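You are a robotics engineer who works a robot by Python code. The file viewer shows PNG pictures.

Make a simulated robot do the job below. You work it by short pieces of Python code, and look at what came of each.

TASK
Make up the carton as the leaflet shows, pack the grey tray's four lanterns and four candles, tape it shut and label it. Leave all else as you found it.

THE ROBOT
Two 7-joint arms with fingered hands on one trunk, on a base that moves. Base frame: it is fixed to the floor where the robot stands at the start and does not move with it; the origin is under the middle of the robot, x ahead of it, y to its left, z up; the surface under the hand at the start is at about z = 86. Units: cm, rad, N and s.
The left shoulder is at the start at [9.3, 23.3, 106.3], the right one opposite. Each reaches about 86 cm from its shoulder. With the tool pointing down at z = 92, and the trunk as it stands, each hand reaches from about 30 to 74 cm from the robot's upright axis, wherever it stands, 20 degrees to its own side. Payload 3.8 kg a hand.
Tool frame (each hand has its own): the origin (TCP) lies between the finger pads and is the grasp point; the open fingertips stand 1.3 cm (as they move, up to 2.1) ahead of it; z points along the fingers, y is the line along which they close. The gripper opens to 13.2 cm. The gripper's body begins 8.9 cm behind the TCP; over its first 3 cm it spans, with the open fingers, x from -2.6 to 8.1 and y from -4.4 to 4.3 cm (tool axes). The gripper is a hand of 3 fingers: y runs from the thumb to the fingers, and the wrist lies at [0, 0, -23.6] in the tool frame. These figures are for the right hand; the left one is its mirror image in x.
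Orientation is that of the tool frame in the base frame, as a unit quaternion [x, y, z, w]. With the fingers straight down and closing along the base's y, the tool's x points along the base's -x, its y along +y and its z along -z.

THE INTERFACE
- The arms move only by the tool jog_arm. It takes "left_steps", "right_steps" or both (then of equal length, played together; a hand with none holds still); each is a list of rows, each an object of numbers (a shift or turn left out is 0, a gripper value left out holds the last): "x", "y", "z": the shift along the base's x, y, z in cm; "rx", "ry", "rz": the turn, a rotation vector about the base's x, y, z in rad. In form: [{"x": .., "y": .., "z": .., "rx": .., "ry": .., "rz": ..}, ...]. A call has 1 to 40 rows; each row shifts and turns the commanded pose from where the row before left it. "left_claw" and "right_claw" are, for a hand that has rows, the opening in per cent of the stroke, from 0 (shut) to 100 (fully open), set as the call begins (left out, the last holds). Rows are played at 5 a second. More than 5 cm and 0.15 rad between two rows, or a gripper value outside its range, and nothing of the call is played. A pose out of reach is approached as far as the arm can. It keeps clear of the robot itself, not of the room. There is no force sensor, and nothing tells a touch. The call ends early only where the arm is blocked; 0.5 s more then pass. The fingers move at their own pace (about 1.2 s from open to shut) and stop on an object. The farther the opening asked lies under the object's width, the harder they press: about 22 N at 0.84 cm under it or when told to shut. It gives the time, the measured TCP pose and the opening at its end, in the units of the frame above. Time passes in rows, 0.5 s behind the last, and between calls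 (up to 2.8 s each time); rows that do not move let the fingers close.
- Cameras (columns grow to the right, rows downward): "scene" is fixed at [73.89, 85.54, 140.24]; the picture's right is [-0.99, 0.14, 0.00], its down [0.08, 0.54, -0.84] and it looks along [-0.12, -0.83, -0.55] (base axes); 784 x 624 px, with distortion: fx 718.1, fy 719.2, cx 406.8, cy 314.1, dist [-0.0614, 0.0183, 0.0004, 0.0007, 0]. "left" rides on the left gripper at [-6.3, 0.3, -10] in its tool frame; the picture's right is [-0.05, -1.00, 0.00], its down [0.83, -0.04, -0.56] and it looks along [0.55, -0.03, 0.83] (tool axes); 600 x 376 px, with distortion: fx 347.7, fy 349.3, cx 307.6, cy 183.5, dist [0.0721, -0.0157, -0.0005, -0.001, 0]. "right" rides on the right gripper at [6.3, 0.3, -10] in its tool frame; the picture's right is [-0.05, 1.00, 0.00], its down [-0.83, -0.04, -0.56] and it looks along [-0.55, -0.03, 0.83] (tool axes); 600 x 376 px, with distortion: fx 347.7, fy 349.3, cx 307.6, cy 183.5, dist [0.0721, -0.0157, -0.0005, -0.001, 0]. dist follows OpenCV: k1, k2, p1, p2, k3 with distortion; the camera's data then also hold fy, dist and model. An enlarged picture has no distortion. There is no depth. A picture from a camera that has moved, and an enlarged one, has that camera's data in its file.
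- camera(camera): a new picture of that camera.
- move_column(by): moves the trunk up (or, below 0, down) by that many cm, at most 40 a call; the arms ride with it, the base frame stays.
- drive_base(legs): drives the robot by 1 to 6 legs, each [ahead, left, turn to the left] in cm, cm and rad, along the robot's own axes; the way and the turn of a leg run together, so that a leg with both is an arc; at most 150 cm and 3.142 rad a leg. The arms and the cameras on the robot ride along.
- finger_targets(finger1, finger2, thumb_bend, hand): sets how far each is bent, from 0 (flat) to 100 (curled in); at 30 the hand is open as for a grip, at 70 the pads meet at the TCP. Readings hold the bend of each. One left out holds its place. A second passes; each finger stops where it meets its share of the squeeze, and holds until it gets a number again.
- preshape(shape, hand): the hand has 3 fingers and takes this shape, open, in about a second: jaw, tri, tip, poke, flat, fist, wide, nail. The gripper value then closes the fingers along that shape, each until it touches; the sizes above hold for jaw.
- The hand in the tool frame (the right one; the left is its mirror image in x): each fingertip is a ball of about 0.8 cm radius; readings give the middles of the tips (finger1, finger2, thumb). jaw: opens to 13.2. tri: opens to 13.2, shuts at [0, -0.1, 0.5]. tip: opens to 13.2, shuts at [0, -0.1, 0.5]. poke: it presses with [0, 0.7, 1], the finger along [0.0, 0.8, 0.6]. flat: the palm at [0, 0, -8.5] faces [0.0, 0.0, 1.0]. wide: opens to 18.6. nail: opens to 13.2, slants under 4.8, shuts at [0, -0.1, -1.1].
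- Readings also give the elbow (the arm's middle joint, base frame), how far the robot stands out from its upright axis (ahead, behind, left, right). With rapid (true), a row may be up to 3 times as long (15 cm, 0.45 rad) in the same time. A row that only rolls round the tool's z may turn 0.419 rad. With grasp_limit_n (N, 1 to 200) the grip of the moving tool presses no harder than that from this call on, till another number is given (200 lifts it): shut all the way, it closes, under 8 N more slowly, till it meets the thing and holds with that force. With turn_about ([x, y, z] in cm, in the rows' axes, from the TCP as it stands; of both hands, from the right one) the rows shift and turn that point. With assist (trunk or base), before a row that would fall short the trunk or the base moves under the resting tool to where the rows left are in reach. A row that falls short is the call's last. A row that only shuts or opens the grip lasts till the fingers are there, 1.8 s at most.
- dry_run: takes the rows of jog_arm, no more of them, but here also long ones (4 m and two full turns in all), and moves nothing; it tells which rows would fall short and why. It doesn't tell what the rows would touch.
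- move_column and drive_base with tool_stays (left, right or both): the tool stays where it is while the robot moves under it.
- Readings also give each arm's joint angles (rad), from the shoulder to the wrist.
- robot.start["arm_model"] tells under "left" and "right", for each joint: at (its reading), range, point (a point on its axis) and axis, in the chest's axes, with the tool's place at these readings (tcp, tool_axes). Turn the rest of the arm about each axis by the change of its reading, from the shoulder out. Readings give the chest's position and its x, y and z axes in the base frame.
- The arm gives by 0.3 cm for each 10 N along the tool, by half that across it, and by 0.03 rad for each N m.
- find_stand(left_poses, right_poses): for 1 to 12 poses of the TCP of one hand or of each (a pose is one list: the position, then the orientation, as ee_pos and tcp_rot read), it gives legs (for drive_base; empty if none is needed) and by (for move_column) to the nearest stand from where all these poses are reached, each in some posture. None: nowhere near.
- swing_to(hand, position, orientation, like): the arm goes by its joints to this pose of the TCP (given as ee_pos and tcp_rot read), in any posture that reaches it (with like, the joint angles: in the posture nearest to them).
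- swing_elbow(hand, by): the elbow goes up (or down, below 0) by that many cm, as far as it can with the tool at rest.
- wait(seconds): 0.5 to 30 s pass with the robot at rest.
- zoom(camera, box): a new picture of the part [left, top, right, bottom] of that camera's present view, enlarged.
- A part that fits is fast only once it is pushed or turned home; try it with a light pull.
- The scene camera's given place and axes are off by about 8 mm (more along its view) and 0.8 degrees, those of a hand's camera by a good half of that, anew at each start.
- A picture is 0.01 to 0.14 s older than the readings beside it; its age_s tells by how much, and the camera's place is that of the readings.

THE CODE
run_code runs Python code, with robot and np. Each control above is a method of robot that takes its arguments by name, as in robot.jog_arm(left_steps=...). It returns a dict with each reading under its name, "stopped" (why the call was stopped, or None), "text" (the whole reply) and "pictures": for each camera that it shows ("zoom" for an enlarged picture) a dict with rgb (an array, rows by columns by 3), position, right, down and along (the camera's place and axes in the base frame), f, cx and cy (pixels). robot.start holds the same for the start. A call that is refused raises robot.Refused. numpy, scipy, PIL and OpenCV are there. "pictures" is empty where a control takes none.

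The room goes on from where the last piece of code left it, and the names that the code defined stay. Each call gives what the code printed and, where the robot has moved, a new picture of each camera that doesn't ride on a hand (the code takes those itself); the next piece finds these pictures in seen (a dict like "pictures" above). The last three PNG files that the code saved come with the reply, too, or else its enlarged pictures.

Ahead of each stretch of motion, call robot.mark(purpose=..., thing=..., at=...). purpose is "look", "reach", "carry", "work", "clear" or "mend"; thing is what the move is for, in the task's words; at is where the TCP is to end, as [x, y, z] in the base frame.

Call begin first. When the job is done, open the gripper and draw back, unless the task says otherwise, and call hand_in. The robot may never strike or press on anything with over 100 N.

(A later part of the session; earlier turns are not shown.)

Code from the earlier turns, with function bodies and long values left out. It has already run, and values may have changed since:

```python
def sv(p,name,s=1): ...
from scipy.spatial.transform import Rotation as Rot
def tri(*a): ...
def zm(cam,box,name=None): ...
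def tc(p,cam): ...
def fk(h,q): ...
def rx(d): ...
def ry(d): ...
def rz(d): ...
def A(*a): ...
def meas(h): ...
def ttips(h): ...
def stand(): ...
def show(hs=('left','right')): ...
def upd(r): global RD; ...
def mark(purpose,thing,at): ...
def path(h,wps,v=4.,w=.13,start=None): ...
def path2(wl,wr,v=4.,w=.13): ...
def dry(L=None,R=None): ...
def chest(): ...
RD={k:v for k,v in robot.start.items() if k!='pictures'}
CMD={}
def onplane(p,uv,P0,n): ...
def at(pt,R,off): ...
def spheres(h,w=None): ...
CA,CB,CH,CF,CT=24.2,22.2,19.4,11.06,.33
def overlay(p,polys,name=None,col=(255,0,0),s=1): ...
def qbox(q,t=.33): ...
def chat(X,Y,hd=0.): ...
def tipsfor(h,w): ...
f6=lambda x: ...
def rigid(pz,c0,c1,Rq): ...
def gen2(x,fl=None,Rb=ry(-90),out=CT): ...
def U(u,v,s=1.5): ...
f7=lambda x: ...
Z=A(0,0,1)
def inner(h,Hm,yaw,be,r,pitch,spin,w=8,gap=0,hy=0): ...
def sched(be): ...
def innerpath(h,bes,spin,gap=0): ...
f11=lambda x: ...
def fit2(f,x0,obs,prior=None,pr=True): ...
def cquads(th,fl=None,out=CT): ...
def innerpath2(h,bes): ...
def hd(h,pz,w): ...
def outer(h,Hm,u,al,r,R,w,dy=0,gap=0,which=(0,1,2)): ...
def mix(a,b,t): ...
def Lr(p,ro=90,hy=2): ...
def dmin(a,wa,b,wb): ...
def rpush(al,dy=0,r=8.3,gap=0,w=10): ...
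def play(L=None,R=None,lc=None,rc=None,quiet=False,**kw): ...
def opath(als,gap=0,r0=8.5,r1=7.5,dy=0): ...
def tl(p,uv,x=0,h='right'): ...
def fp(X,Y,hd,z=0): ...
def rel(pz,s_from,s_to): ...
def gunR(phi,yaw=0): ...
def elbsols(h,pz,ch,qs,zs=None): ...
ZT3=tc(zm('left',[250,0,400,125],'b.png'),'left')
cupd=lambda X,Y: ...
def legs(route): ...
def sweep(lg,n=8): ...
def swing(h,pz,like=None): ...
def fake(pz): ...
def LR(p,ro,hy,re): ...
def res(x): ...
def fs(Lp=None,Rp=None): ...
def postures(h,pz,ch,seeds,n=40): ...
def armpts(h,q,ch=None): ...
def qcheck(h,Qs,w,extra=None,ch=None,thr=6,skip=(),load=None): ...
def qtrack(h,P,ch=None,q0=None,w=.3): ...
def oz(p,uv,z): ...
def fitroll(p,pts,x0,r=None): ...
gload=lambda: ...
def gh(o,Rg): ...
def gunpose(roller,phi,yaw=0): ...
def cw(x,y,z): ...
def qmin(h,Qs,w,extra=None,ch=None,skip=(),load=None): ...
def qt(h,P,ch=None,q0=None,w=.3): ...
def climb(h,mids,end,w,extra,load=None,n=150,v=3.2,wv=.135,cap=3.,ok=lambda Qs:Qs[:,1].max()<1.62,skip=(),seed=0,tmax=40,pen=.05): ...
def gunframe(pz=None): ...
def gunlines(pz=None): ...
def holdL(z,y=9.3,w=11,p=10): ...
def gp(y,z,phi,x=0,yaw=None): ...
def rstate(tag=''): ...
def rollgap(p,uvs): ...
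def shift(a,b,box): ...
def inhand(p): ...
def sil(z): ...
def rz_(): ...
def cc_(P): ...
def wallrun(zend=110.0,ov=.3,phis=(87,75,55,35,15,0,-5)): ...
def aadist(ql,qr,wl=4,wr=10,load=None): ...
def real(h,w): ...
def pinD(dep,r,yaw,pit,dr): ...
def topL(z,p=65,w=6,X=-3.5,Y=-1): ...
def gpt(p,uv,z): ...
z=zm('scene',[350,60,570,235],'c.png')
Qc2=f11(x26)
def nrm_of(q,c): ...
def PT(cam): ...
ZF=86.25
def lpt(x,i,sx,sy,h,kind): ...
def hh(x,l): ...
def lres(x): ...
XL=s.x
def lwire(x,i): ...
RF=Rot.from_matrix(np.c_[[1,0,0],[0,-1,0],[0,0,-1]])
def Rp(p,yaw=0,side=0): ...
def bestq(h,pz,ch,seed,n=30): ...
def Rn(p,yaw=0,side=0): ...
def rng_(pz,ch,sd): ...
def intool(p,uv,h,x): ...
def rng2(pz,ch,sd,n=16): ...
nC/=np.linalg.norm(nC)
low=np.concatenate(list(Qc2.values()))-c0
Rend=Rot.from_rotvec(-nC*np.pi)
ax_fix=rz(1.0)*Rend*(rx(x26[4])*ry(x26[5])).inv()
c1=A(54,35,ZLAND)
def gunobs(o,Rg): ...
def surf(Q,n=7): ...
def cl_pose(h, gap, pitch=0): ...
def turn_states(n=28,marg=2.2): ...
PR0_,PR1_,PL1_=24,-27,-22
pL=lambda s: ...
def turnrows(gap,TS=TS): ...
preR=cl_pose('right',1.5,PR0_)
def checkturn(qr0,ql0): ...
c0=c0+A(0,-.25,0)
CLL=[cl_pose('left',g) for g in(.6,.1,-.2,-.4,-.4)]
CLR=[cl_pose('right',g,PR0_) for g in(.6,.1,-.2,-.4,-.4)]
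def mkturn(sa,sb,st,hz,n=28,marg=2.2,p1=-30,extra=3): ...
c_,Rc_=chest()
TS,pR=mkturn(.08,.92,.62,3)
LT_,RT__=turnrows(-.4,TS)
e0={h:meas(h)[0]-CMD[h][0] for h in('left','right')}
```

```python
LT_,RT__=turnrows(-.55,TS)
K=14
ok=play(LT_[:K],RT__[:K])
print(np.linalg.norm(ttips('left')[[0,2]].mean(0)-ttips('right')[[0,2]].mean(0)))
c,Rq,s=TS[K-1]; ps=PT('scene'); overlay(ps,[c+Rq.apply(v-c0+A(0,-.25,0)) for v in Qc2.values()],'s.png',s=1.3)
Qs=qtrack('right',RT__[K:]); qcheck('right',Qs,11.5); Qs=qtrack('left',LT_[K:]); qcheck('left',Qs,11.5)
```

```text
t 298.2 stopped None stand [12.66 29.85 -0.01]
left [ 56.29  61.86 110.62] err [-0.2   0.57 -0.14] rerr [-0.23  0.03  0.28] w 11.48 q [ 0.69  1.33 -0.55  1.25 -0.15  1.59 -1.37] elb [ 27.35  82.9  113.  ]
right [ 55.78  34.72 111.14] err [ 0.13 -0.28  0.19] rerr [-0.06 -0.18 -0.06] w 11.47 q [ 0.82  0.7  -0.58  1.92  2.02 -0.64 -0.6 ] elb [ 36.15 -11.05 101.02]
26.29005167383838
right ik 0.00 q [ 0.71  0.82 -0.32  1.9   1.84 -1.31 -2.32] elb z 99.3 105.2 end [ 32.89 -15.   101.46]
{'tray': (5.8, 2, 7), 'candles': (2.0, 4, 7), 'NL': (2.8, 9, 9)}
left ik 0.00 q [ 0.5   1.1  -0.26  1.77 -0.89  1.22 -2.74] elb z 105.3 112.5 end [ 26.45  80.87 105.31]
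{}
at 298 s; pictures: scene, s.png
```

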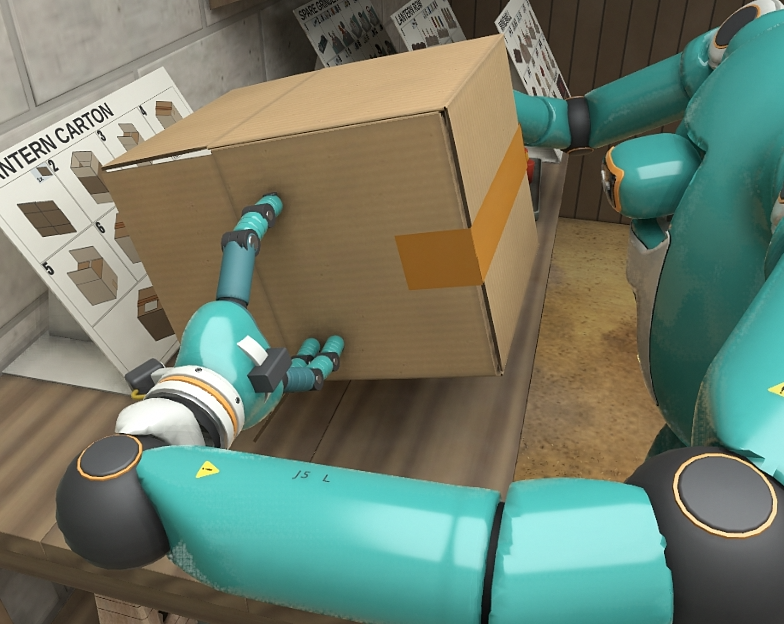

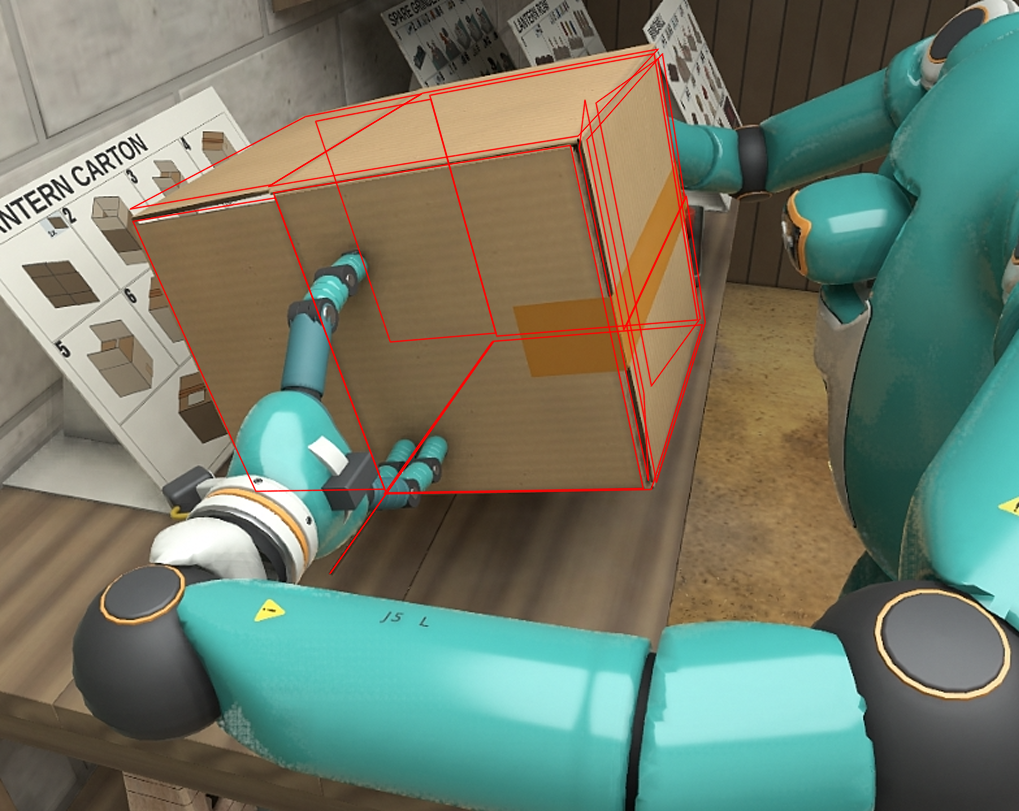

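```python
ok=play(LT_[K:-2],RT__[K:-2])
print(np.linalg.norm(ttips('left')[[0,2]].mean(0)-ttips('right')[[0,2]].mean(0)),np.linalg.norm(ttips('left')[[1,2]].mean(0)-ttips('right')[[1,2]].mean(0)))
c,Rq,s=TS[-3]; ps=PT('scene'); overlay(ps,[c+Rq.apply(v-c0+A(0,-.25,0)) for v in Qc2.values()],'s.png',s=1.5)
pr_=PT('right'); overlay(pr_,[c+Rq.apply(Qc2['B']-c0+A(0,-.25,0))],'r.png',s=1.3)
```

```text
t 302.5 stopped None stand [12.66 29.85 -0.01]
left [ 54.42  49.   103.47] err [ 0.12  0.67 -0.14] rerr [ 0.23  0.29 -0.08] w 11.52 q [ 0.53  1.15 -0.26  1.77 -0.84  1.23 -2.73] elb [ 26.78  81.54 107.  ]
right [ 53.82  21.17 103.98] err [ 0.07 -0.46  0.  ] rerr [-0.31  0.24 -0.13] w 11.56 q [ 0.74  0.84 -0.3   1.9   1.87 -1.33 -2.29] elb [ 33.37 -15.43 102.59]
27.092456831225615 27.03702265255977
at 303 s; pictures: scene, s.png, r.png
```

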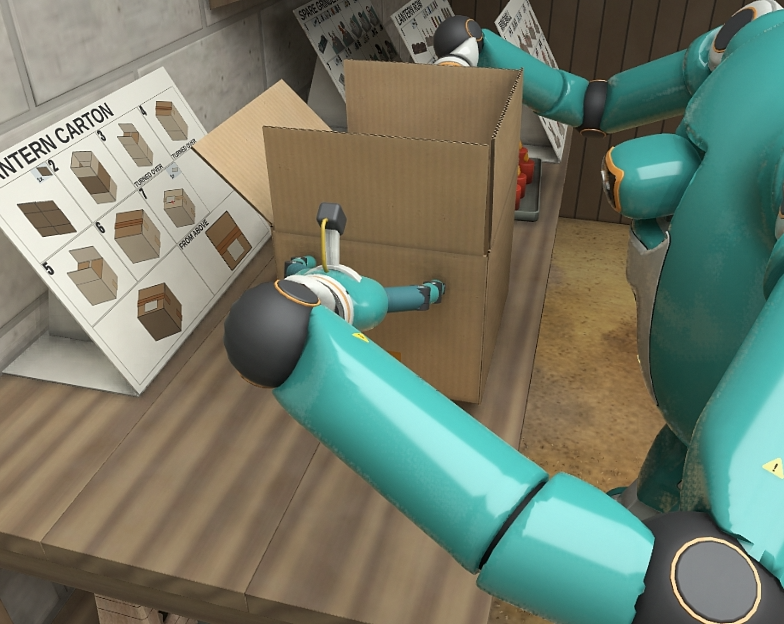

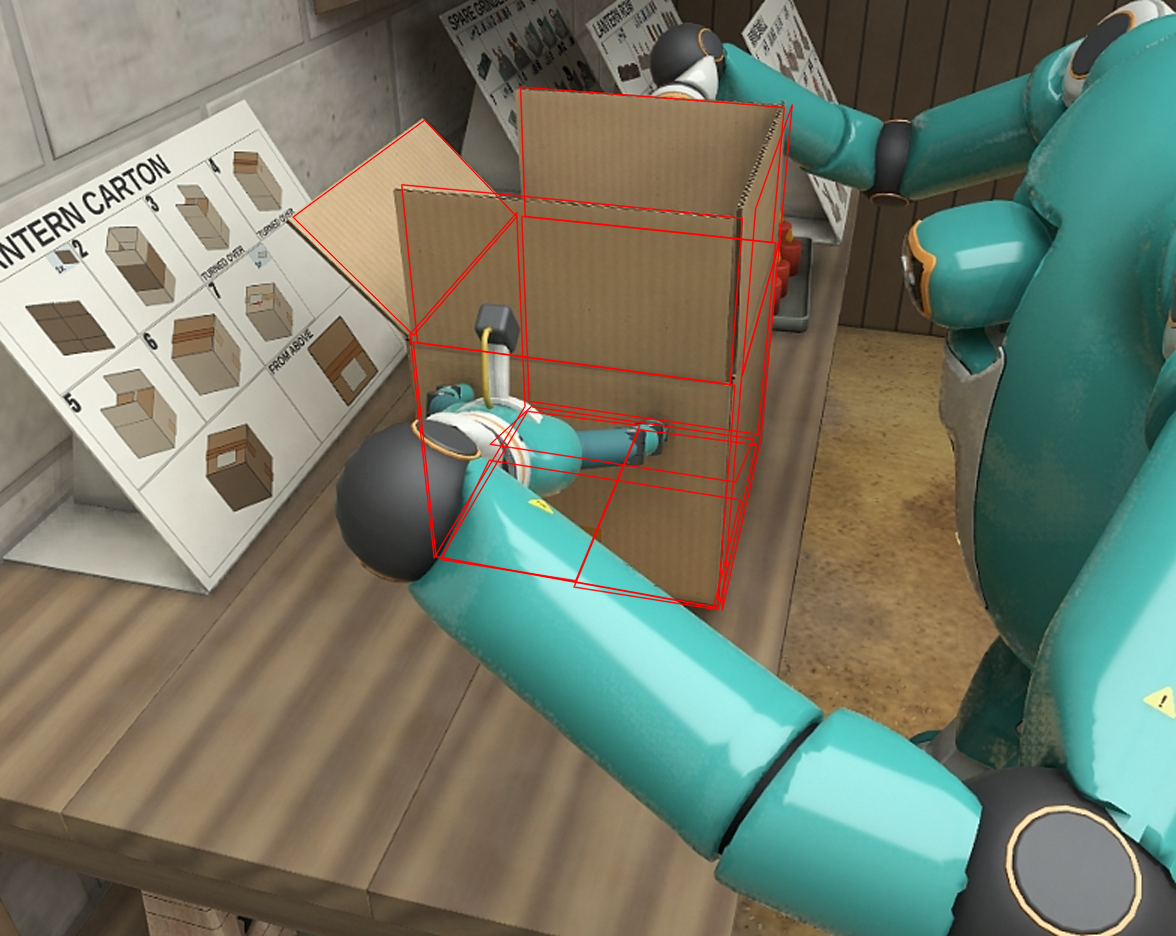

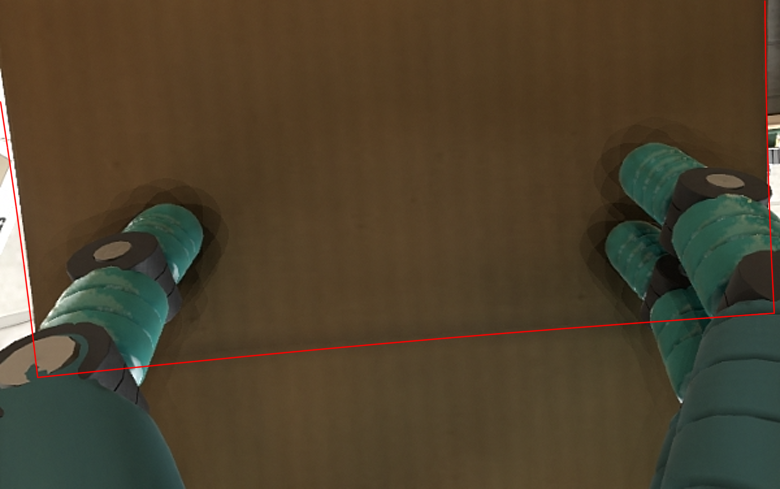

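```python
cE,RqE,_=TS[-1]; cE=cE+A(0,0,-.1)
def endpose(h,g): return rigid(cl_pose(h,g,pL(1) if h=='left' else pR(1)),c0,cE,RqE)
Ls=[LT_[-2],endpose('left',-.5),endpose('left',-.1),endpose('left',.6),endpose('left',2)]
Rs=[RT__[-2],endpose('right',-.5),endpose('right',-.1),endpose('right',.6),endpose('right',2)]
Qu={k:cE+RqE.apply(v-c0+A(0,-.25,0)) for k,v in Qc2.items()}; exU={k:qbox(v) for k,v in Qu.items()}
tL2=(A(52,62,104),Ls[-1][1])
R1_=Rot.from_matrix(np.c_[[0,-1,0],[-1,0,0],[0,0,-1]])  # down, camera to the right
tR2=(A(50,12,111),mix(Rs[-1][1],rz(-35)*R1_,.75))
Lb,Rb_=path('left',[tL2],start=Ls[-1]),path('right',[(A(53,16.5,106.5),mix(Rs[-1][1],tR2[1],.4)),tR2],start=Rs[-1])
Qs=qtrack('right',Rs+Rb_); qcheck('right',Qs[4:],11.5,exU); Qs=qtrack('left',Ls+Lb); qcheck('left',Qs[4:],11.5,exU); print(len(Lb),len(Rb_))
ok=play(Ls[:2],Rs[:2])
ps=PT('scene'); overlay(ps,list(Qu.values()),'s.png',s=1.5)
```

```text
right ik 0.00 q [ 1.28  1.14 -0.53  2.07  1.85 -1.79 -1.43] elb z 101.5 119.3 end [ 37.46 -17.63 119.3 ]
{'printer': (5.9, 0, 50), 'label': (5.9, 0, 50), 'shelf': (2.1, 4, 16), 'NL': (3.1, 0, 13), 'A': (4.5, 0, 25), 'An': (5.0, 1, 25), 'B': (1.9, 0, 25), 'Bn': (2.4, 1, 25), 'D': (5.1, 0, 33)}
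left ik 0.00 q [ 0.34  1.25 -0.03  1.54 -0.71  1.54 -2.94] elb z 105.6 108.7 end [ 22.06  83.75 108.68]
{'A': (5.0, 0, 33), 'C': (1.7, 0, 33), 'Cn': (3.1, 0, 17), 'D': (4.4, 0, 17), 'Dn': (5.5, 0, 17)}
3 8
t 303.4 stopped None stand [12.66 29.85 -0.01]
left [ 54.3   49.18 101.46] err [0.  0.8 0. ] rerr [ 0.25  0.38 -0.23] w 11.56 q [ 0.51  1.14 -0.28  1.76 -0.85  1.22 -2.77] elb [ 26.2   81.46 106.35]
right [ 53.96  21.29 102.09] err [ 0.22 -0.28  0.26] rerr [-0.21  0.1  -0.03] w 11.45 q [ 0.71  0.83 -0.31  1.9   1.85 -1.31 -2.33] elb [ 32.78 -15.65 101.8 ]
at 303 s; pictures: scene, s.png
```

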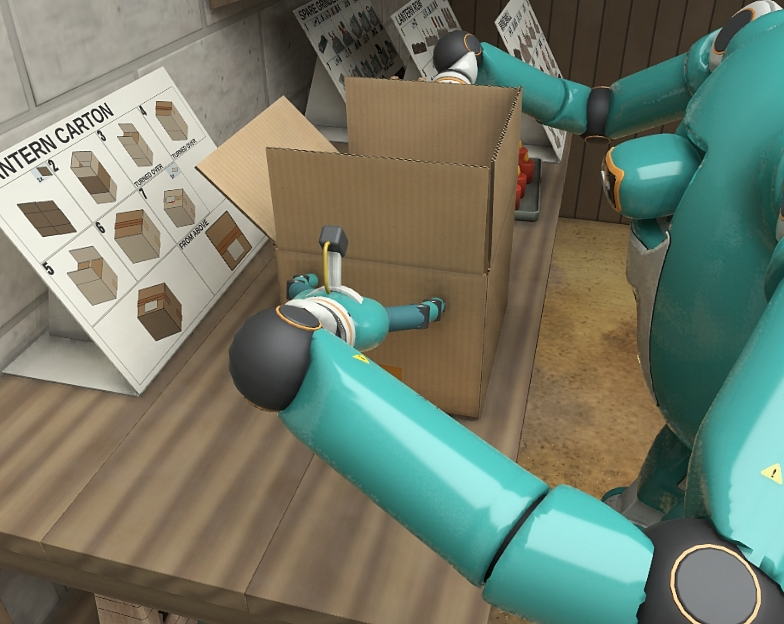

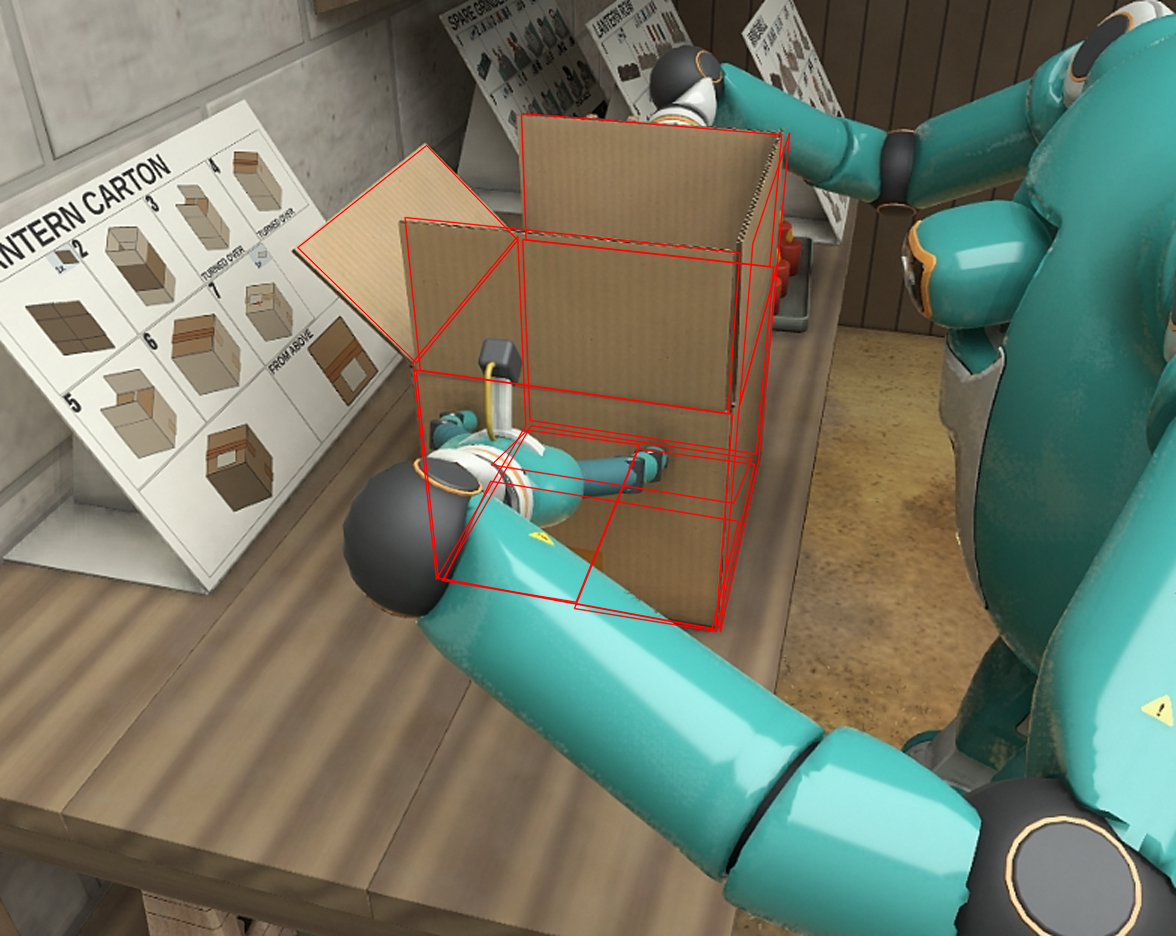

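```python
tL2=(A(53,63,100),rx(12)*Ls[-1][1]); print(tL2[1].apply([0,0,1]))
tR2=(A(49,12,109),mix(Rs[-1][1],rz(-25)*R1_,.8))
Lb,Rb_=path('left',[tL2],start=Ls[-1]),path('right',[(A(53,16.5,105.5),mix(Rs[-1][1],tR2[1],.4)),tR2],start=Rs[-1])
Qs=qtrack('right',Rs[2:]+Rb_); qcheck('right',Qs[2:],11.5,exU); Qs=qtrack('left',Ls[2:]+Lb); qcheck('left',Qs[2:],11.5,exU)
dry(Ls[2:]+Lb,Rs[2:]+Rb_)
mark('clear','carton',tR2[0])
ok=play(Ls[2:]+Lb,Rs[2:]+Rb_)
pr_=PT('right'); RW=pr_; overlay(pr_,[Qu['B']],'r.png',s=1.5)
pl=PT('left'); LW=pl; overlay(pl,[Qu['C']],'l.png',s=1.5)
```

```text
[ 0.01 -0.83 -0.55]
right ik 0.00 q [ 1.26  1.12 -0.56  2.11  1.82 -1.82 -1.5 ] elb z 101.5 118.5 end [ 37.76 -17.34 118.53]
{'printer': (5.9, 0, 50), 'label': (5.9, 0, 50), 'shelf': (2.7, 4, 16), 'NL': (3.1, 0, 13), 'A': (4.5, 0, 25), 'An': (5.1, 1, 25), 'B': (1.9, 0, 25), 'Bn': (2.6, 1, 25), 'D': (5.1, 0, 33)}
left ik 0.00 q [ 0.4   1.31 -0.15  1.55 -0.85  1.5  -2.96] elb z 106.0 110.6 end [ 22.92  84.07 110.64]
{'A': (5.0, 0, 33), 'C': (1.7, 0, 33), 'Cn': (3.1, 0, 17), 'D': (4.4, 0, 17), 'Dn': (5.5, 0, 17)}
every row is in reach
left fingertips at the last pose, as now bent (base frame): [[78.6, 35.2, 100.7], [79.0, 36.4, 98.7], [66.4, 40.6, 99.8]]
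right fingertips at the last pose, as now bent (base frame): [[44.3, -3.6, 108.6], [45.8, -1.8, 109.2], [54.8, -11.6, 108.5]]
t 306.4 stopped None stand [12.67 29.84 -0.01]
left [ 52.85  63.21 100.04] err [-0.15  0.21  0.04] rerr [-0.12 -0.16  0.13] w 11.44 q [ 0.39  1.3  -0.12  1.55 -0.86  1.51 -2.95] elb [ 22.81  84.24 110.37]
right [ 48.82  12.06 109.23] err [-0.18  0.06  0.23] rerr [ 0.17  0.23 -0.04] w 11.46 q [ 1.3   1.16 -0.61  2.12  1.85 -1.77 -1.51] elb [ 37.21 -17.62 119.78]
at 306 s; pictures: scene, r.png, l.png
```

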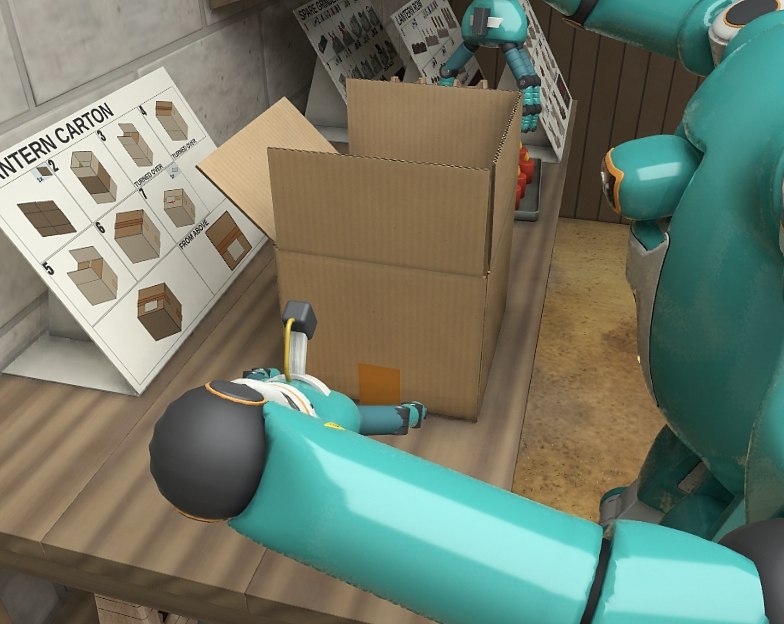

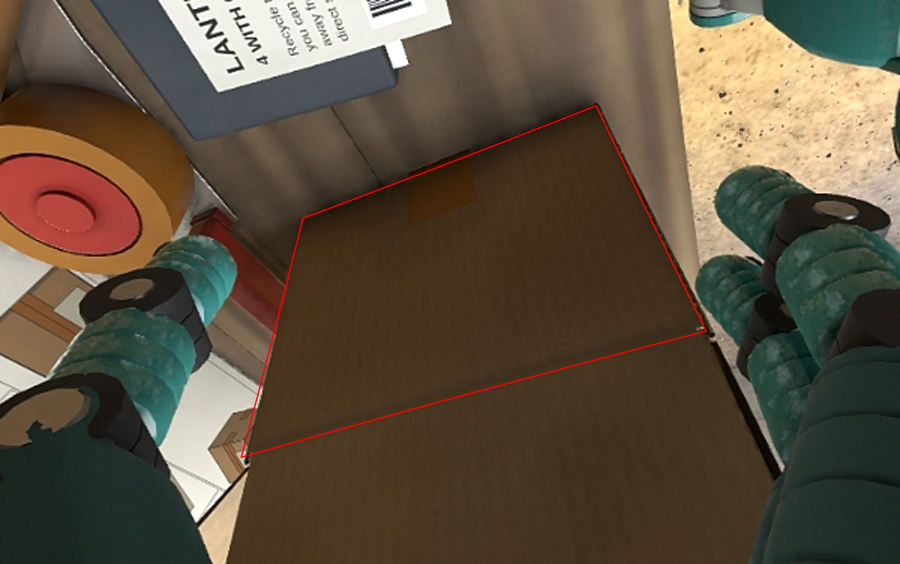

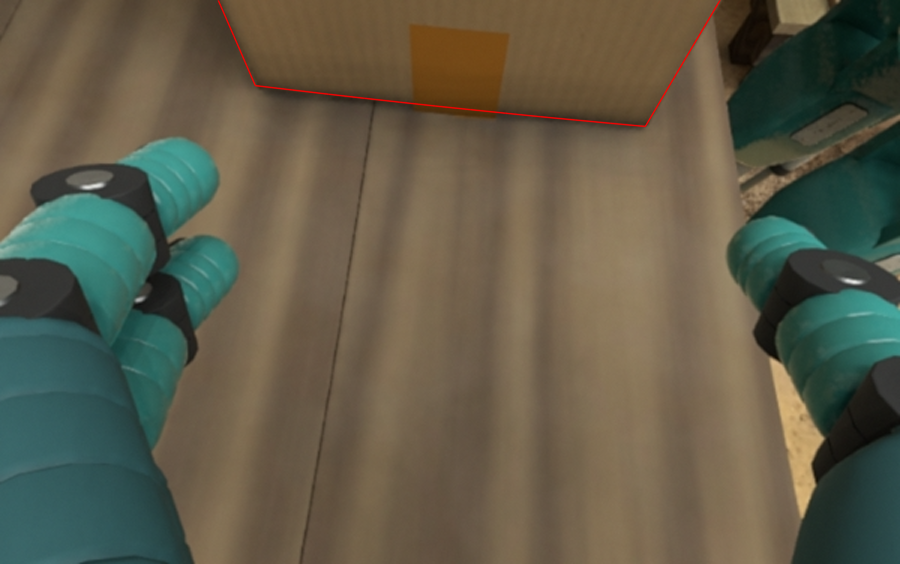

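```python
SU=tc(zm('scene',[180,60,560,440]),'scene'); sv(SU,'a.png',1.5)
RU=tc(zm('right',[140,50,520,330]),'right'); sv(RU,'b.png',2)
LU=tc(zm('left',[130,0,500,110]),'left'); sv(LU,'c.png',2)
fu=lambda x:gen2(x,{('B','f'):x[11],('C','f'):x[12],('A','f'):90,('D','f'):90,('A','n'):x[7],('B','n'):x[8],('C','n'):x[9],('D','n'):x[10]},ry(90))
xu0=np.r_[54,35,95.7,.8,0,0,88,0,0,0,-45,100,100]
Q=fu(xu0)
for k in Q: print(k,Q[k].round(1).tolist(),'|',np.abs(Q[k]-Qu[k]).max().round(1))
```

```text
A [[42.7, 23.1, 105.4], [42.4, 47.3, 105.4], [42.4, 47.3, 86.0], [42.7, 23.1, 86.0]] | 0.3
An [[42.7, 23.4, 105.4], [42.4, 47.0, 105.4], [42.4, 47.0, 116.5], [42.7, 23.4, 116.5]] | 0.3
Af [[43.1, 23.5, 85.7], [42.7, 47.0, 85.7], [53.8, 47.2, 85.7], [54.1, 23.6, 85.7]] | 0.3
B [[43.1, 22.8, 105.0], [65.3, 22.3, 105.0], [65.3, 22.3, 86.4], [43.1, 22.8, 86.4]] | 0.3
Bn [[43.4, 22.8, 105.0], [64.9, 22.3, 105.0], [64.9, 22.3, 116.0], [43.4, 22.8, 116.0]] | 0.3
Bf [[43.4, 23.2, 86.1], [64.9, 22.7, 86.1], [65.2, 33.6, 88.0], [43.6, 34.1, 88.0]] | 0.7
C [[42.7, 47.7, 105.0], [64.9, 47.2, 105.0], [64.9, 47.2, 86.4], [42.7, 47.7, 86.4]] | 0.3
Cn [[43.1, 47.7, 105.0], [64.6, 47.2, 105.0], [64.6, 47.2, 116.0], [43.1, 47.7, 116.0]] | 0.3
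Cf [[43.1, 47.3, 86.1], [64.6, 46.8, 86.1], [64.4, 35.9, 88.0], [42.8, 36.4, 88.0]] | 0.7
D [[65.6, 22.7, 105.4], [65.3, 46.9, 105.4], [65.3, 46.9, 86.0], [65.6, 22.7, 86.0]] | 0.3
Dn [[65.5, 23.0, 105.2], [65.2, 46.5, 105.2], [73.0, 46.7, 113.0], [73.3, 23.1, 113.0]] | 0.3
Df [[65.3, 23.0, 85.7], [64.9, 46.5, 85.7], [53.9, 46.4, 85.7], [54.2, 22.8, 85.7]] | 0.3
at 306 s; pictures: a.png, b.png, c.png
```

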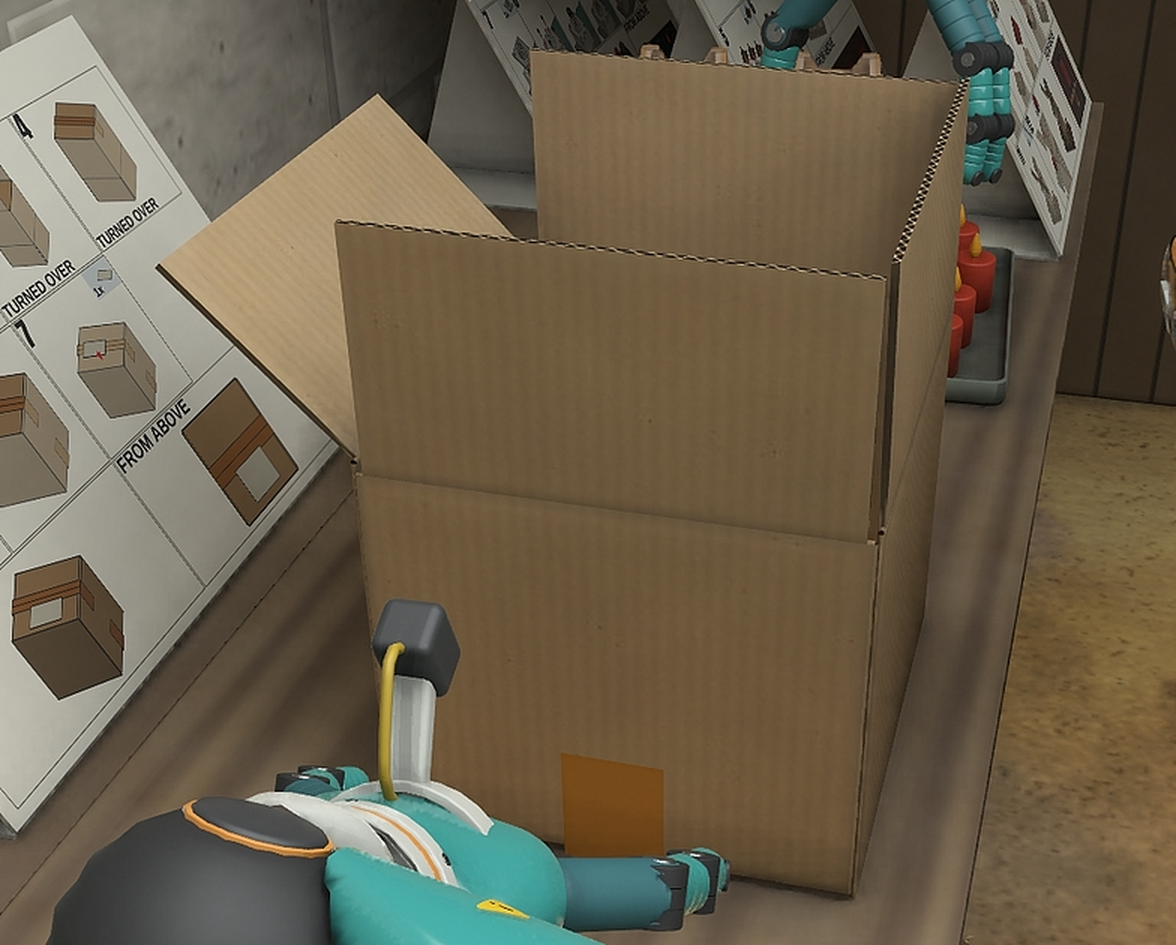

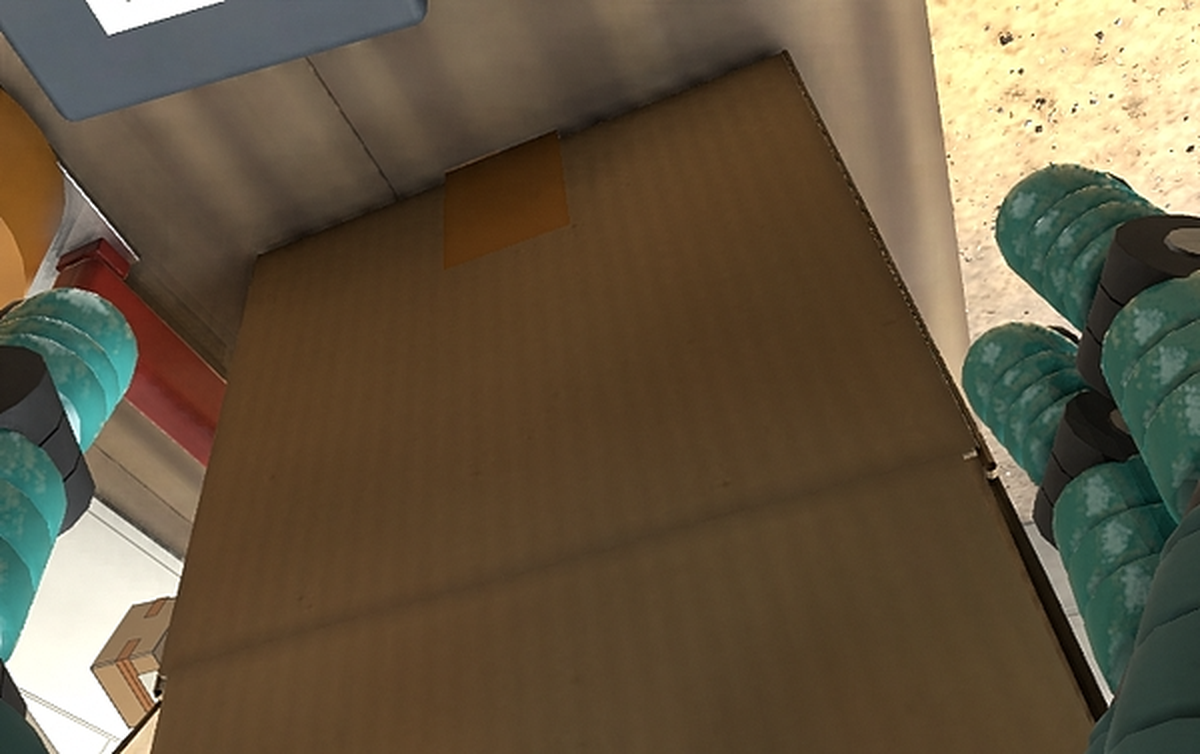

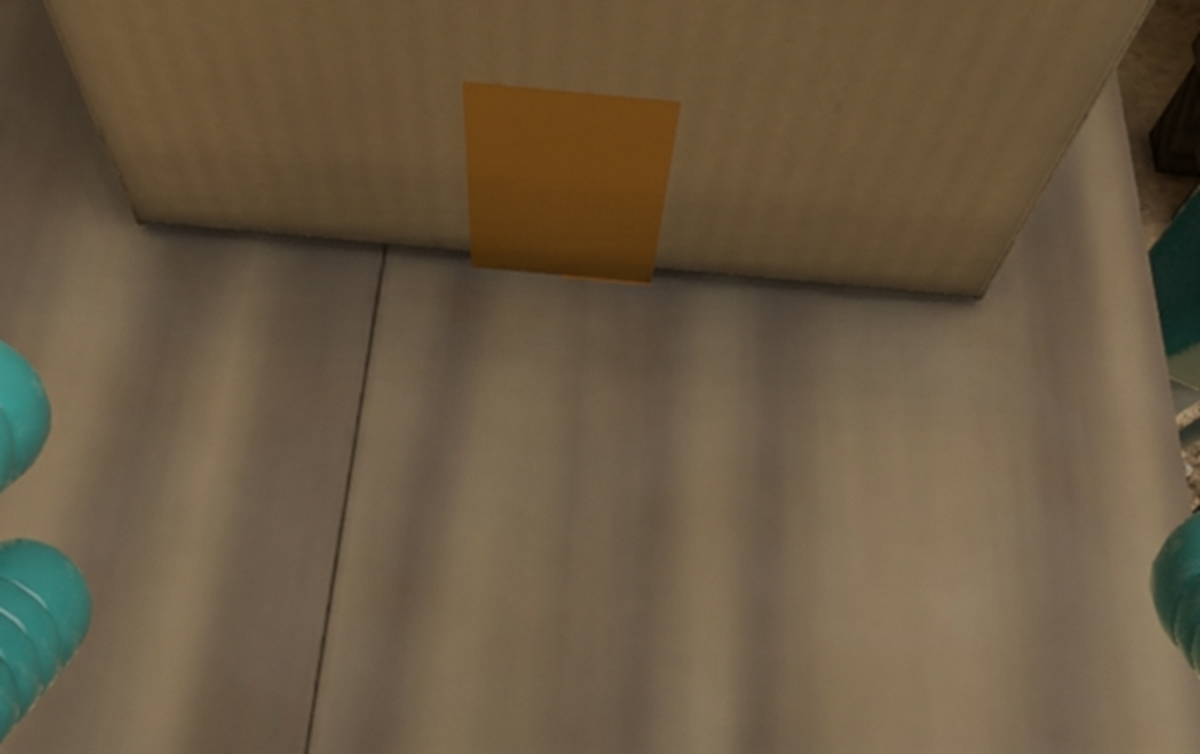

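```python
obs=[(RU,'B',3,U(782,53,2)),(RU,'B',2,U(257,257,2)),(RU,'B',0,U(977,453,2)),(RU,'B',1,U(160,678,2)),(LU,'C',2,U(139,220,2)),(LU,'C',3,U(980,295,2)),
(SU,'C',3,U(851,891)),(SU,'C',0,U(877,543)),(SU,'C',1,U(357,474)),(SU,'Cn',2,U(336,224)),(SU,'Cn',3,U(883,280)),(SU,'An',2,U(900,262)),(SU,'An',3,U(968,82)),(SU,'Bn',2,U(531,50)),(SU,'Dn',2,U(156,267)),(SU,'Dn',3,U(376,97))]
xu=fit2(fu,xu0,obs,prior=lambda x:[x[4]/.5,x[5]/.5,x[11]-100,x[12]-100,(x[2]-95.9)/.3])
Qu=fu(xu); exU={k:qbox(v) for k,v in Qu.items()}
for nm,p,k,uvs in (('right',RU,'B',((444,269),(569,225),(557,131),(445,174))),('left',LU,'C',((464,83),(680,102),(652,281),(472,265)))):
    n=nrm_of(Qu[k],xu[:3]); print(nm,[np.array(onplane(p,U(*uv,2),Qu[k][0],n)).reshape(3).round(1).tolist() for uv in uvs])
for k in 'ABCD': print(k,Qu[k].round(2).tolist())
```

```text
fit [ 54.03  35.15  95.82   0.44  -0.16   0.15  88.93   1.77   1.44  -0.96 -44.56 100.   100.  ] res [ 0.4 -0.5  0.2 -0.4  0.2  0.1 -1.   0.1 -1.8  1.1 -1.4  1.1  0.1  0.7  0.2 -0.3 -0.  -0.4 -0.5 -0.1  1.2 -0.   0.2 -0.2 -0.  -1.8 -0.4 -0.6  1.   0.4  0.1
  0.3 -0.3  0.3  0.   0.  -0.3]
right [[56.5, 22.7, 91.9], [51.7, 22.7, 92.0], [51.8, 22.7, 86.0], [56.6, 22.7, 86.0]]
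left [[56.1, 47.5, 92.1], [51.4, 47.6, 92.1], [51.3, 47.6, 86.2], [56.1, 47.5, 86.2]]
A [[42.72, 23.2, 105.58], [42.54, 47.4, 105.52], [42.48, 47.34, 86.12], [42.67, 23.14, 86.18]]
B [[43.05, 22.87, 105.17], [65.25, 22.62, 105.11], [65.2, 22.57, 86.53], [43.0, 22.82, 86.59]]
C [[42.87, 47.73, 105.1], [65.07, 47.48, 105.05], [65.02, 47.43, 86.47], [42.82, 47.68, 86.52]]
D [[65.58, 22.96, 105.52], [65.39, 47.16, 105.46], [65.34, 47.1, 86.06], [65.53, 22.9, 86.12]]
at 306 s; pictures: none, as the robot has not moved
```

```python
zc=tc(z,'scene') if np.array(z['position'])[0]>70 else z; print(zc['f'],zc['position'])
def shifted(p,a,b):
    q=dict(p); q['position']=np.array(p['position'])-a*np.array(p['right'])-b*np.array(p['down']); return q
ZT3s=shifted(ZT3,XL[22],XL[23]); zcs=shifted(zc,XL[20],XL[21])
CAN=[]
for a,b,a2,b2 in (((905,327),(577,422),(893,366),(574,457)),((906,241),(598,381),(895,281),(595,416)),((916,140),(628,333),(905,181),(625,367)),((866,56),(604,291),(856,98),(602,325))):
    t,e=tri((ZT3s,U(*a,2)),(zcs,b)); c,e2=tri((ZT3s,U(*a2,2)),(zcs,b2)); print(t.round(2),e,c.round(2),e2); CAN.append(c)
print('base front',oz(ZT3s,U(876,468,2),ZF),oz(zcs,(570,541),ZF))
for uv in((851,366),(935,368)): print(oz(ZT3s,U(*uv,2),CAN[0][2]))
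for uv in((541,459),(608,460)): print(oz(zcs,uv,CAN[0][2]))
```

```text
2533.5 [ 36.02 108.03 140.85]
[45.89 -7.82 92.32] [0.01, 0.01] [45.91 -7.94 90.43] [0.04, 0.04]
[ 45.53 -13.26  92.31] [0.04, 0.04] [ 45.53 -13.36  90.39] [0.06, 0.06]
[ 44.76 -20.    92.39] [0.05, 0.05] [ 44.77 -20.07  90.48] [0.08, 0.08]
[ 46.66 -25.56  92.52] [0.04, 0.04] [ 46.63 -25.75  90.51] [0.09, 0.09]
base front [45.79 -6.84 86.25] [45.64 -7.4  86.25]
[47.62 -7.68 90.43]
[44.27 -7.98 90.43]
[47.41 -7.37 90.43]
[44.24 -8.09 90.43]
at 306 s; pictures: none, as the robot has not moved
```

```python
def armpts(h,q,ch=None):
    c,Rc=ch or chest(); pts=[c+Rc@p for p in fk(h,q)[2]]
    X=[pts[1]+(pts[3]-pts[1])*t for t in np.linspace(0,1,8)]+[pts[3]+(pts[5]-pts[3])*t for t in np.linspace(.1,1,12)]
    return np.array(X),np.array([6.5,6,5.2,5,4.8,4.8,4.6,4.7]+[4.3,4.1,4,3.9,3.8,3.7,3.6,3.6,3.5,3.5,3.5,3.9])
_sph0=spheres
def spheres(h,w=None):
    w=RD[h+'_width'] if w is None else w; m=1 if h=='right' else -1; S=[];r=[]
    for x,sg,rk in((1.2,1,.92),(-1.2,1,.92),(0,-1,1.08)):
        t=A(w/2+.8+(.1 if sg<0 else 0),.48); k=A(min(4.85+.125*w,5.3+.065*w),-4.8); d=A(t[0]*.62+k[0]*.38+.4*(1-w/16),-1.55); b=A(3.05,-8.8)
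        for p,rr in((t,.8),((t+d)/2,.8),(d,.86),((d+k)/2,.88),(k,rk),(k*.67+b*.33,rk),(k*.33+b*.67,rk),(b,1.05)): S.append((x*m,sg*p[0],p[1])); r.append(rr)
    for y in(-1.8,0,1.8):
        for z_ in(-11.3,-13.): S.append((0,y,z_)); r.append(2.7)
    for z_,rr in((-15.5,3.1),(-17.5,3.1),(-19.5,3.1),(-23.6,3.9)): S.append((0,0,z_)); r.append(rr)
    for x,z_,rr in((6.3,-10.4,1.25),(6.9,-11.7,1.25),(4.3,-11.8,1.),(-3.,-11.3,1.),(-3.,-12.8,1.)): S.append((x*m,.3 if x>0 else 0,z_)); r.append(rr)
    return np.array(S),np.array(r)
CO=A(xu[0],xu[1],0); ZFL=86.65
def cp(x,y,z): return CO+A(x,y,z)
def Rh(hd,p=0,side=0):
    """hand down, camera toward heading hd; p>0: wrist leans away from the camera side; side>0: wrist leans to the fingers' side"""
    return rz(hd)*ry(-p)*rx(-side)*RF
print(Rh(0,20).apply([0,0,-1]),Rh(0,0,10).apply([0,0,-1]),Rh(0).apply([0,1,0]))
CANX=[-5.5,-2.0,2.0,5.5]; CANY=5.35
def cand_cycle(i,start):
    c=CAN[i]; Rg=Rh(150 if i<2 else 165); hp=45 if i==0 else 178; x=CANX[i]
    g=(A(c[0],c[1],89.9),Rg); pl=(cp(x,CANY,91.4),Rh(hp)); hm=(hp+150)/2 if i==0 else 170
    pre=[(A(c[0]-.5,c[1]+1,99),Rg),g]
    go=[(A(c[0]-.5,c[1]+.5,97),Rg),(A(46,6,113),Rh(150 if i else 135,0,0)),(A(49,19,124),rx(14)*Rh(hm if i else 100)),(cp(max(x,-4),-3,124),rx(10)*Rh(hp if i else 70)),(cp(x+(.8 if x<0 else 0),CANY-1,113),Rh(hp)),(cp(x,CANY,99),Rh(hp)),pl]
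    return pre,go
def simall(st,pr=True):
    ch=chat(*st); cur=rel(CMD['right'],np.array(stand()),A(*st)); q=np.array(RD['right_joint angles']); c,Rc=ch
    for i in range(4):
        pre,go=cand_cycle(i,cur); back=go[-2:0:-1]
        for nm,w in(('pre',pre),('go',go),('back',back)):
            P=path('right',w,start=cur); Qs,e=qt('right',P,ch=ch,q0=q); el=c+Rc@fk('right',Qs[-1])[2][3]
            print(i,nm,len(P),'e%.2f'%e,'q2max %.2f'%Qs[:,1].max(),'dq %.2f'%np.abs(np.diff(np.r_[[q],Qs],axis=0)).max(),'q6 %.2f'%Qs[:,5].min(),'elb',el.round(0),end=' '); qcheck('right',Qs,3.6,exU,ch=ch,thr=1.5,skip=('candles','tray','table'))
            q=Qs[-1]; cur=P[-1]
for st in((12.67,29.84,-.01),(11,23,0)):
    print(st); simall(st)
```

```text
[-0.34  0.    0.94] [0.   0.17 0.98] [ 0. -1.  0.]
(12.67, 29.84, -0.01)
0 pre 17 e0.00 q2max 1.72 dq 0.09 q6 -1.75 elb [ 23. -26. 121.] {}
0 go 29 e0.00 q2max 1.72 dq 0.14 q6 -1.89 elb [ 47.  12. 124.] {'A': (1.0, 27, 40), 'An': (1.1, 25, 40), 'Bn': (0.2, 28, 12), 'C': (1.0, 28, 55), 'Cn': (1.1, 27, 55)}
0 back 21 e0.00 q2max 1.40 dq 0.14 q6 -1.80 elb [ 33. -20. 129.] {'A': (1.0, 1, 40), 'An': (1.1, 2, 40), 'Cn': (1.1, 0, 55)}
1 pre 9 e0.00 q2max 1.88 dq 0.16 q6 -1.74 elb [ 21. -25. 125.] {'NL': (1.2, 8, 32)}
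1 go 28 e0.00 q2max 1.87 dq 0.11 q6 -1.78 elb [ 47.  12. 121.] {'NL': (1.4, 0, 32), 'A': (1.2, 27, 55), 'An': (1.0, 25, 55), 'Bn': (-1.6, 27, 12), 'C': (0.7, 27, 24), 'Cn': (1.0, 24, 24)}
1 back 19 e0.00 q2max 1.45 dq 0.11 q6 -1.74 elb [ 31. -20. 131.] {'An': (1.0, 1, 55), 'Bn': (1.2, 0, 12), 'C': (0.7, 0, 24), 'Cn': (1.0, 2, 24)}
2 pre 11 e0.00 q2max 1.98 dq 0.14 q6 -1.67 elb [ 19. -25. 127.] {}
2 go 29 e0.00 q2max 1.96 dq 0.16 q6 -1.73 elb [ 47.  13. 122.] {'Bn': (-0.7, 28, 12), 'C': (0.6, 28, 24), 'Cn': (1.0, 25, 24)}
2 back 19 e0.00 q2max 1.47 dq 0.16 q6 -1.72 elb [ 31. -19. 133.] {'C': (0.7, 1, 24), 'Cn': (1.0, 2, 24)}
3 pre 12 e0.00 q2max 1.94 dq 0.15 q6 -1.64 elb [ 20. -25. 127.] {}
3 go 31 e0.00 q2max 1.93 dq 0.19 q6 -1.73 elb [ 46.  14. 122.] {'Bn': (-0.6, 30, 11), 'C': (0.6, 28, 24), 'Cn': (0.9, 27, 24)}
3 back 20 e0.00 q2max 1.47 dq 0.19 q6 -1.72 elb [ 30. -19. 134.] {'C': (0.6, 0, 24), 'Cn': (0.9, 2, 24)}
(11, 23, 0)
0 pre 17 e0.00 q2max 1.50 dq 0.11 q6 -1.75 elb [ 27. -31. 118.] {}
0 go 29 e0.00 q2max 1.51 dq 0.13 q6 -1.87 elb [ 43.  12. 123.] {'A': (1.0, 27, 40), 'An': (-0.2, 28, 13), 'Bn': (-0.5, 28, 12), 'C': (1.0, 28, 55), 'Cn': (1.1, 27, 55)}
0 back 21 e0.00 q2max 1.19 dq 0.13 q6 -1.78 elb [ 37. -22. 129.] {'A': (1.0, 1, 40), 'An': (1.1, 2, 40), 'Cn': (1.1, 0, 55)}
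1 pre 9 e0.00 q2max 1.72 dq 0.15 q6 -1.74 elb [ 24. -32. 123.] {'NL': (1.2, 8, 32)}
1 go 28 e0.00 q2max 1.71 dq 0.15 q6 -1.77 elb [ 43.  12. 120.] {'NL': (1.4, 0, 32), 'A': (1.2, 27, 55), 'An': (-0.1, 27, 11), 'Bn': (-1.8, 27, 12), 'C': (0.7, 27, 24), 'Cn': (1.0, 24, 24)}
1 back 19 e0.00 q2max 1.24 dq 0.15 q6 -1.74 elb [ 35. -22. 132.] {'An': (1.0, 1, 55), 'Bn': (0.8, 0, 12), 'C': (0.7, 0, 24), 'Cn': (1.0, 2, 24)}
2 pre 11 e0.00 q2max 1.87 dq 0.14 q6 -1.65 elb [ 20. -32. 126.] {}
2 go 29 e0.00 q2max 1.87 dq 0.23 q6 -1.74 elb [ 42.  14. 120.] {'An': (0.2, 28, 10), 'Bn': (-1.7, 28, 11), 'C': (0.6, 28, 24), 'Cn': (1.0, 25, 24)}
2 back 19 e0.00 q2max 1.26 dq 0.23 q6 -1.73 elb [ 35. -21. 134.] {'Bn': (1.0, 0, 11), 'C': (0.7, 1, 24), 'Cn': (1.0, 2, 24)}
3 pre 12 e0.00 q2max 1.88 dq 0.14 q6 -1.60 elb [ 21. -32. 127.] {}
3 go 31 e0.48 q2max 1.87 dq 0.30 q6 -1.77 elb [ 40.  18. 119.] {'An': (-2.1, 30, 9), 'Bn': (-2.4, 30, 10), 'C': (0.6, 28, 24), 'Cn': (0.9, 27, 24)}
3 back 20 e0.48 q2max 1.26 dq 0.30 q6 -1.77 elb [ 34. -21. 135.] {'An': (0.3, 0, 9), 'Bn': (0.2, 0, 10), 'C': (0.6, 0, 24), 'Cn': (0.9, 2, 24)}
at 306 s; pictures: none, as the robot has not moved
```

```python
def hinge(k,Q=None):
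    q=(Q or Qu)[k]; top=q[np.argsort(-q[:,2])[:2]]; n=nrm_of(q,xu[:3]); n[2]=0; n/=np.linalg.norm(n); return top.mean(0)-n*CT/2,n
HBu,nBu=hinge('B'); HCu,nCu=hinge('C'); print(HBu,nBu,HCu,nCu)
RL_=Rot.from_matrix(np.c_[[0,1,0],[1,0,0],[0,0,-1]])   # left: down, camera (-x) toward -Y
def flapball(H,n,al,r,side):
    """al>0 folds inward; side=+1 ball on the outer face, -1 on the inner face"""
    a=np.radians(al); d=Z*np.cos(a)-n*np.sin(a); o=n*np.cos(a)+Z*np.sin(a); return H+d*r+o*side*(.8+CT/2)
def splay(h,al,r=8.6,gap=0,lean=20,w=5):
    H,n=(HBu,nBu) if h=='right' else (HCu,nCu); R=rx(lean)*R1_ if h=='right' else rx(-lean)*RL_
    tp=np.array(tipsfor(h,w))[:2]; f=tp[np.argmax(R.apply(tp)@n)]
    return at(flapball(H,n,al,r,-1)-n*gap,R,f)
als=np.linspace(0,-105,13)[1:]
def splaypath(h):
    p0=splay(h,0,gap=1.9); hi=(p0[0]+A(0,0,5),p0[1]); sg=1 if h=='left' else -1
    mid=(hi[0]+A(-2,sg*7,-.5),mix(CMD[h][1],p0[1],.8))
    return [mid,hi,p0],[splay(h,a,gap=np.interp(-a,[0,20],[.9,0])) for a in als]
(wl,sl_),(wr,sr_)=splaypath('left'),splaypath('right')
PL,PR=path2(wl,wr); print(len(PL),len(PR))
for h,P,S_ in(('left',PL,sl_),('right',PR,sr_)):
    Qs=qtrack(h,P); qcheck(h,Qs,5 if h=='right' else 5,exU,thr=3); print(np.array(Qs)[:,1].max(),np.array(Qs)[:,6].min())
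    Q2=qtrack(h,S_,q0=Qs[-1]); qcheck(h,Q2,5,exU,thr=3,skip=('Bn','Cn')); print(np.array(Q2)[:,1].max())
dry(PL+sl_,PR+sr_)
```

```text
[ 54.15  22.91 105.14] [-0.01 -1.    0.  ] [ 53.97  47.44 105.07] [0.01 1.   0.  ]
10 10
left ik 0.00 q [ 1.43  1.14 -0.63  1.97 -1.17  1.72 -1.88] elb z 112.6 124.8 end [ 39.13  75.28 122.4 ]
{'An': (1.9, 9, 39), 'Cn': (1.2, 9, 31)}
1.4665289400162669 -2.804555650215602
left ik 0.00 q [ 1.02  1.46 -0.58  2.03 -1.2   1.52 -2.29] elb z 120.2 122.5 end [ 29.16  82.72 120.23]
{'An': (1.9, 0, 39)}
1.4623003440906241
right ik 0.00 q [ 1.62  0.76 -0.79  1.61  1.78 -1.72 -1.89] elb z 120.3 125.8 end [ 45.57  -5.01 122.96]
{'Bn': (0.7, 9, 23)}
1.1185934450044444 -1.8936135399339964
right ik 0.00 q [ 1.32  1.05 -0.79  1.81  1.76 -1.58 -2.1 ] elb z 118.0 122.8 end [ 39.77 -15.23 117.96]
{'shelf': (1.3, 7, 14)}
1.053931154568177
every row is in reach
left fingertips at the last pose, as now bent (base frame): [[73.3, 28.3, 104.6], [74.1, 30.4, 103.8], [61.6, 34.3, 104.2]]
right fingertips at the last pose, as now bent (base frame): [[52.5, -5.7, 103.9], [53.3, -3.6, 104.8], [65.0, -9.6, 104.5]]
at 306 s; pictures: scene
```

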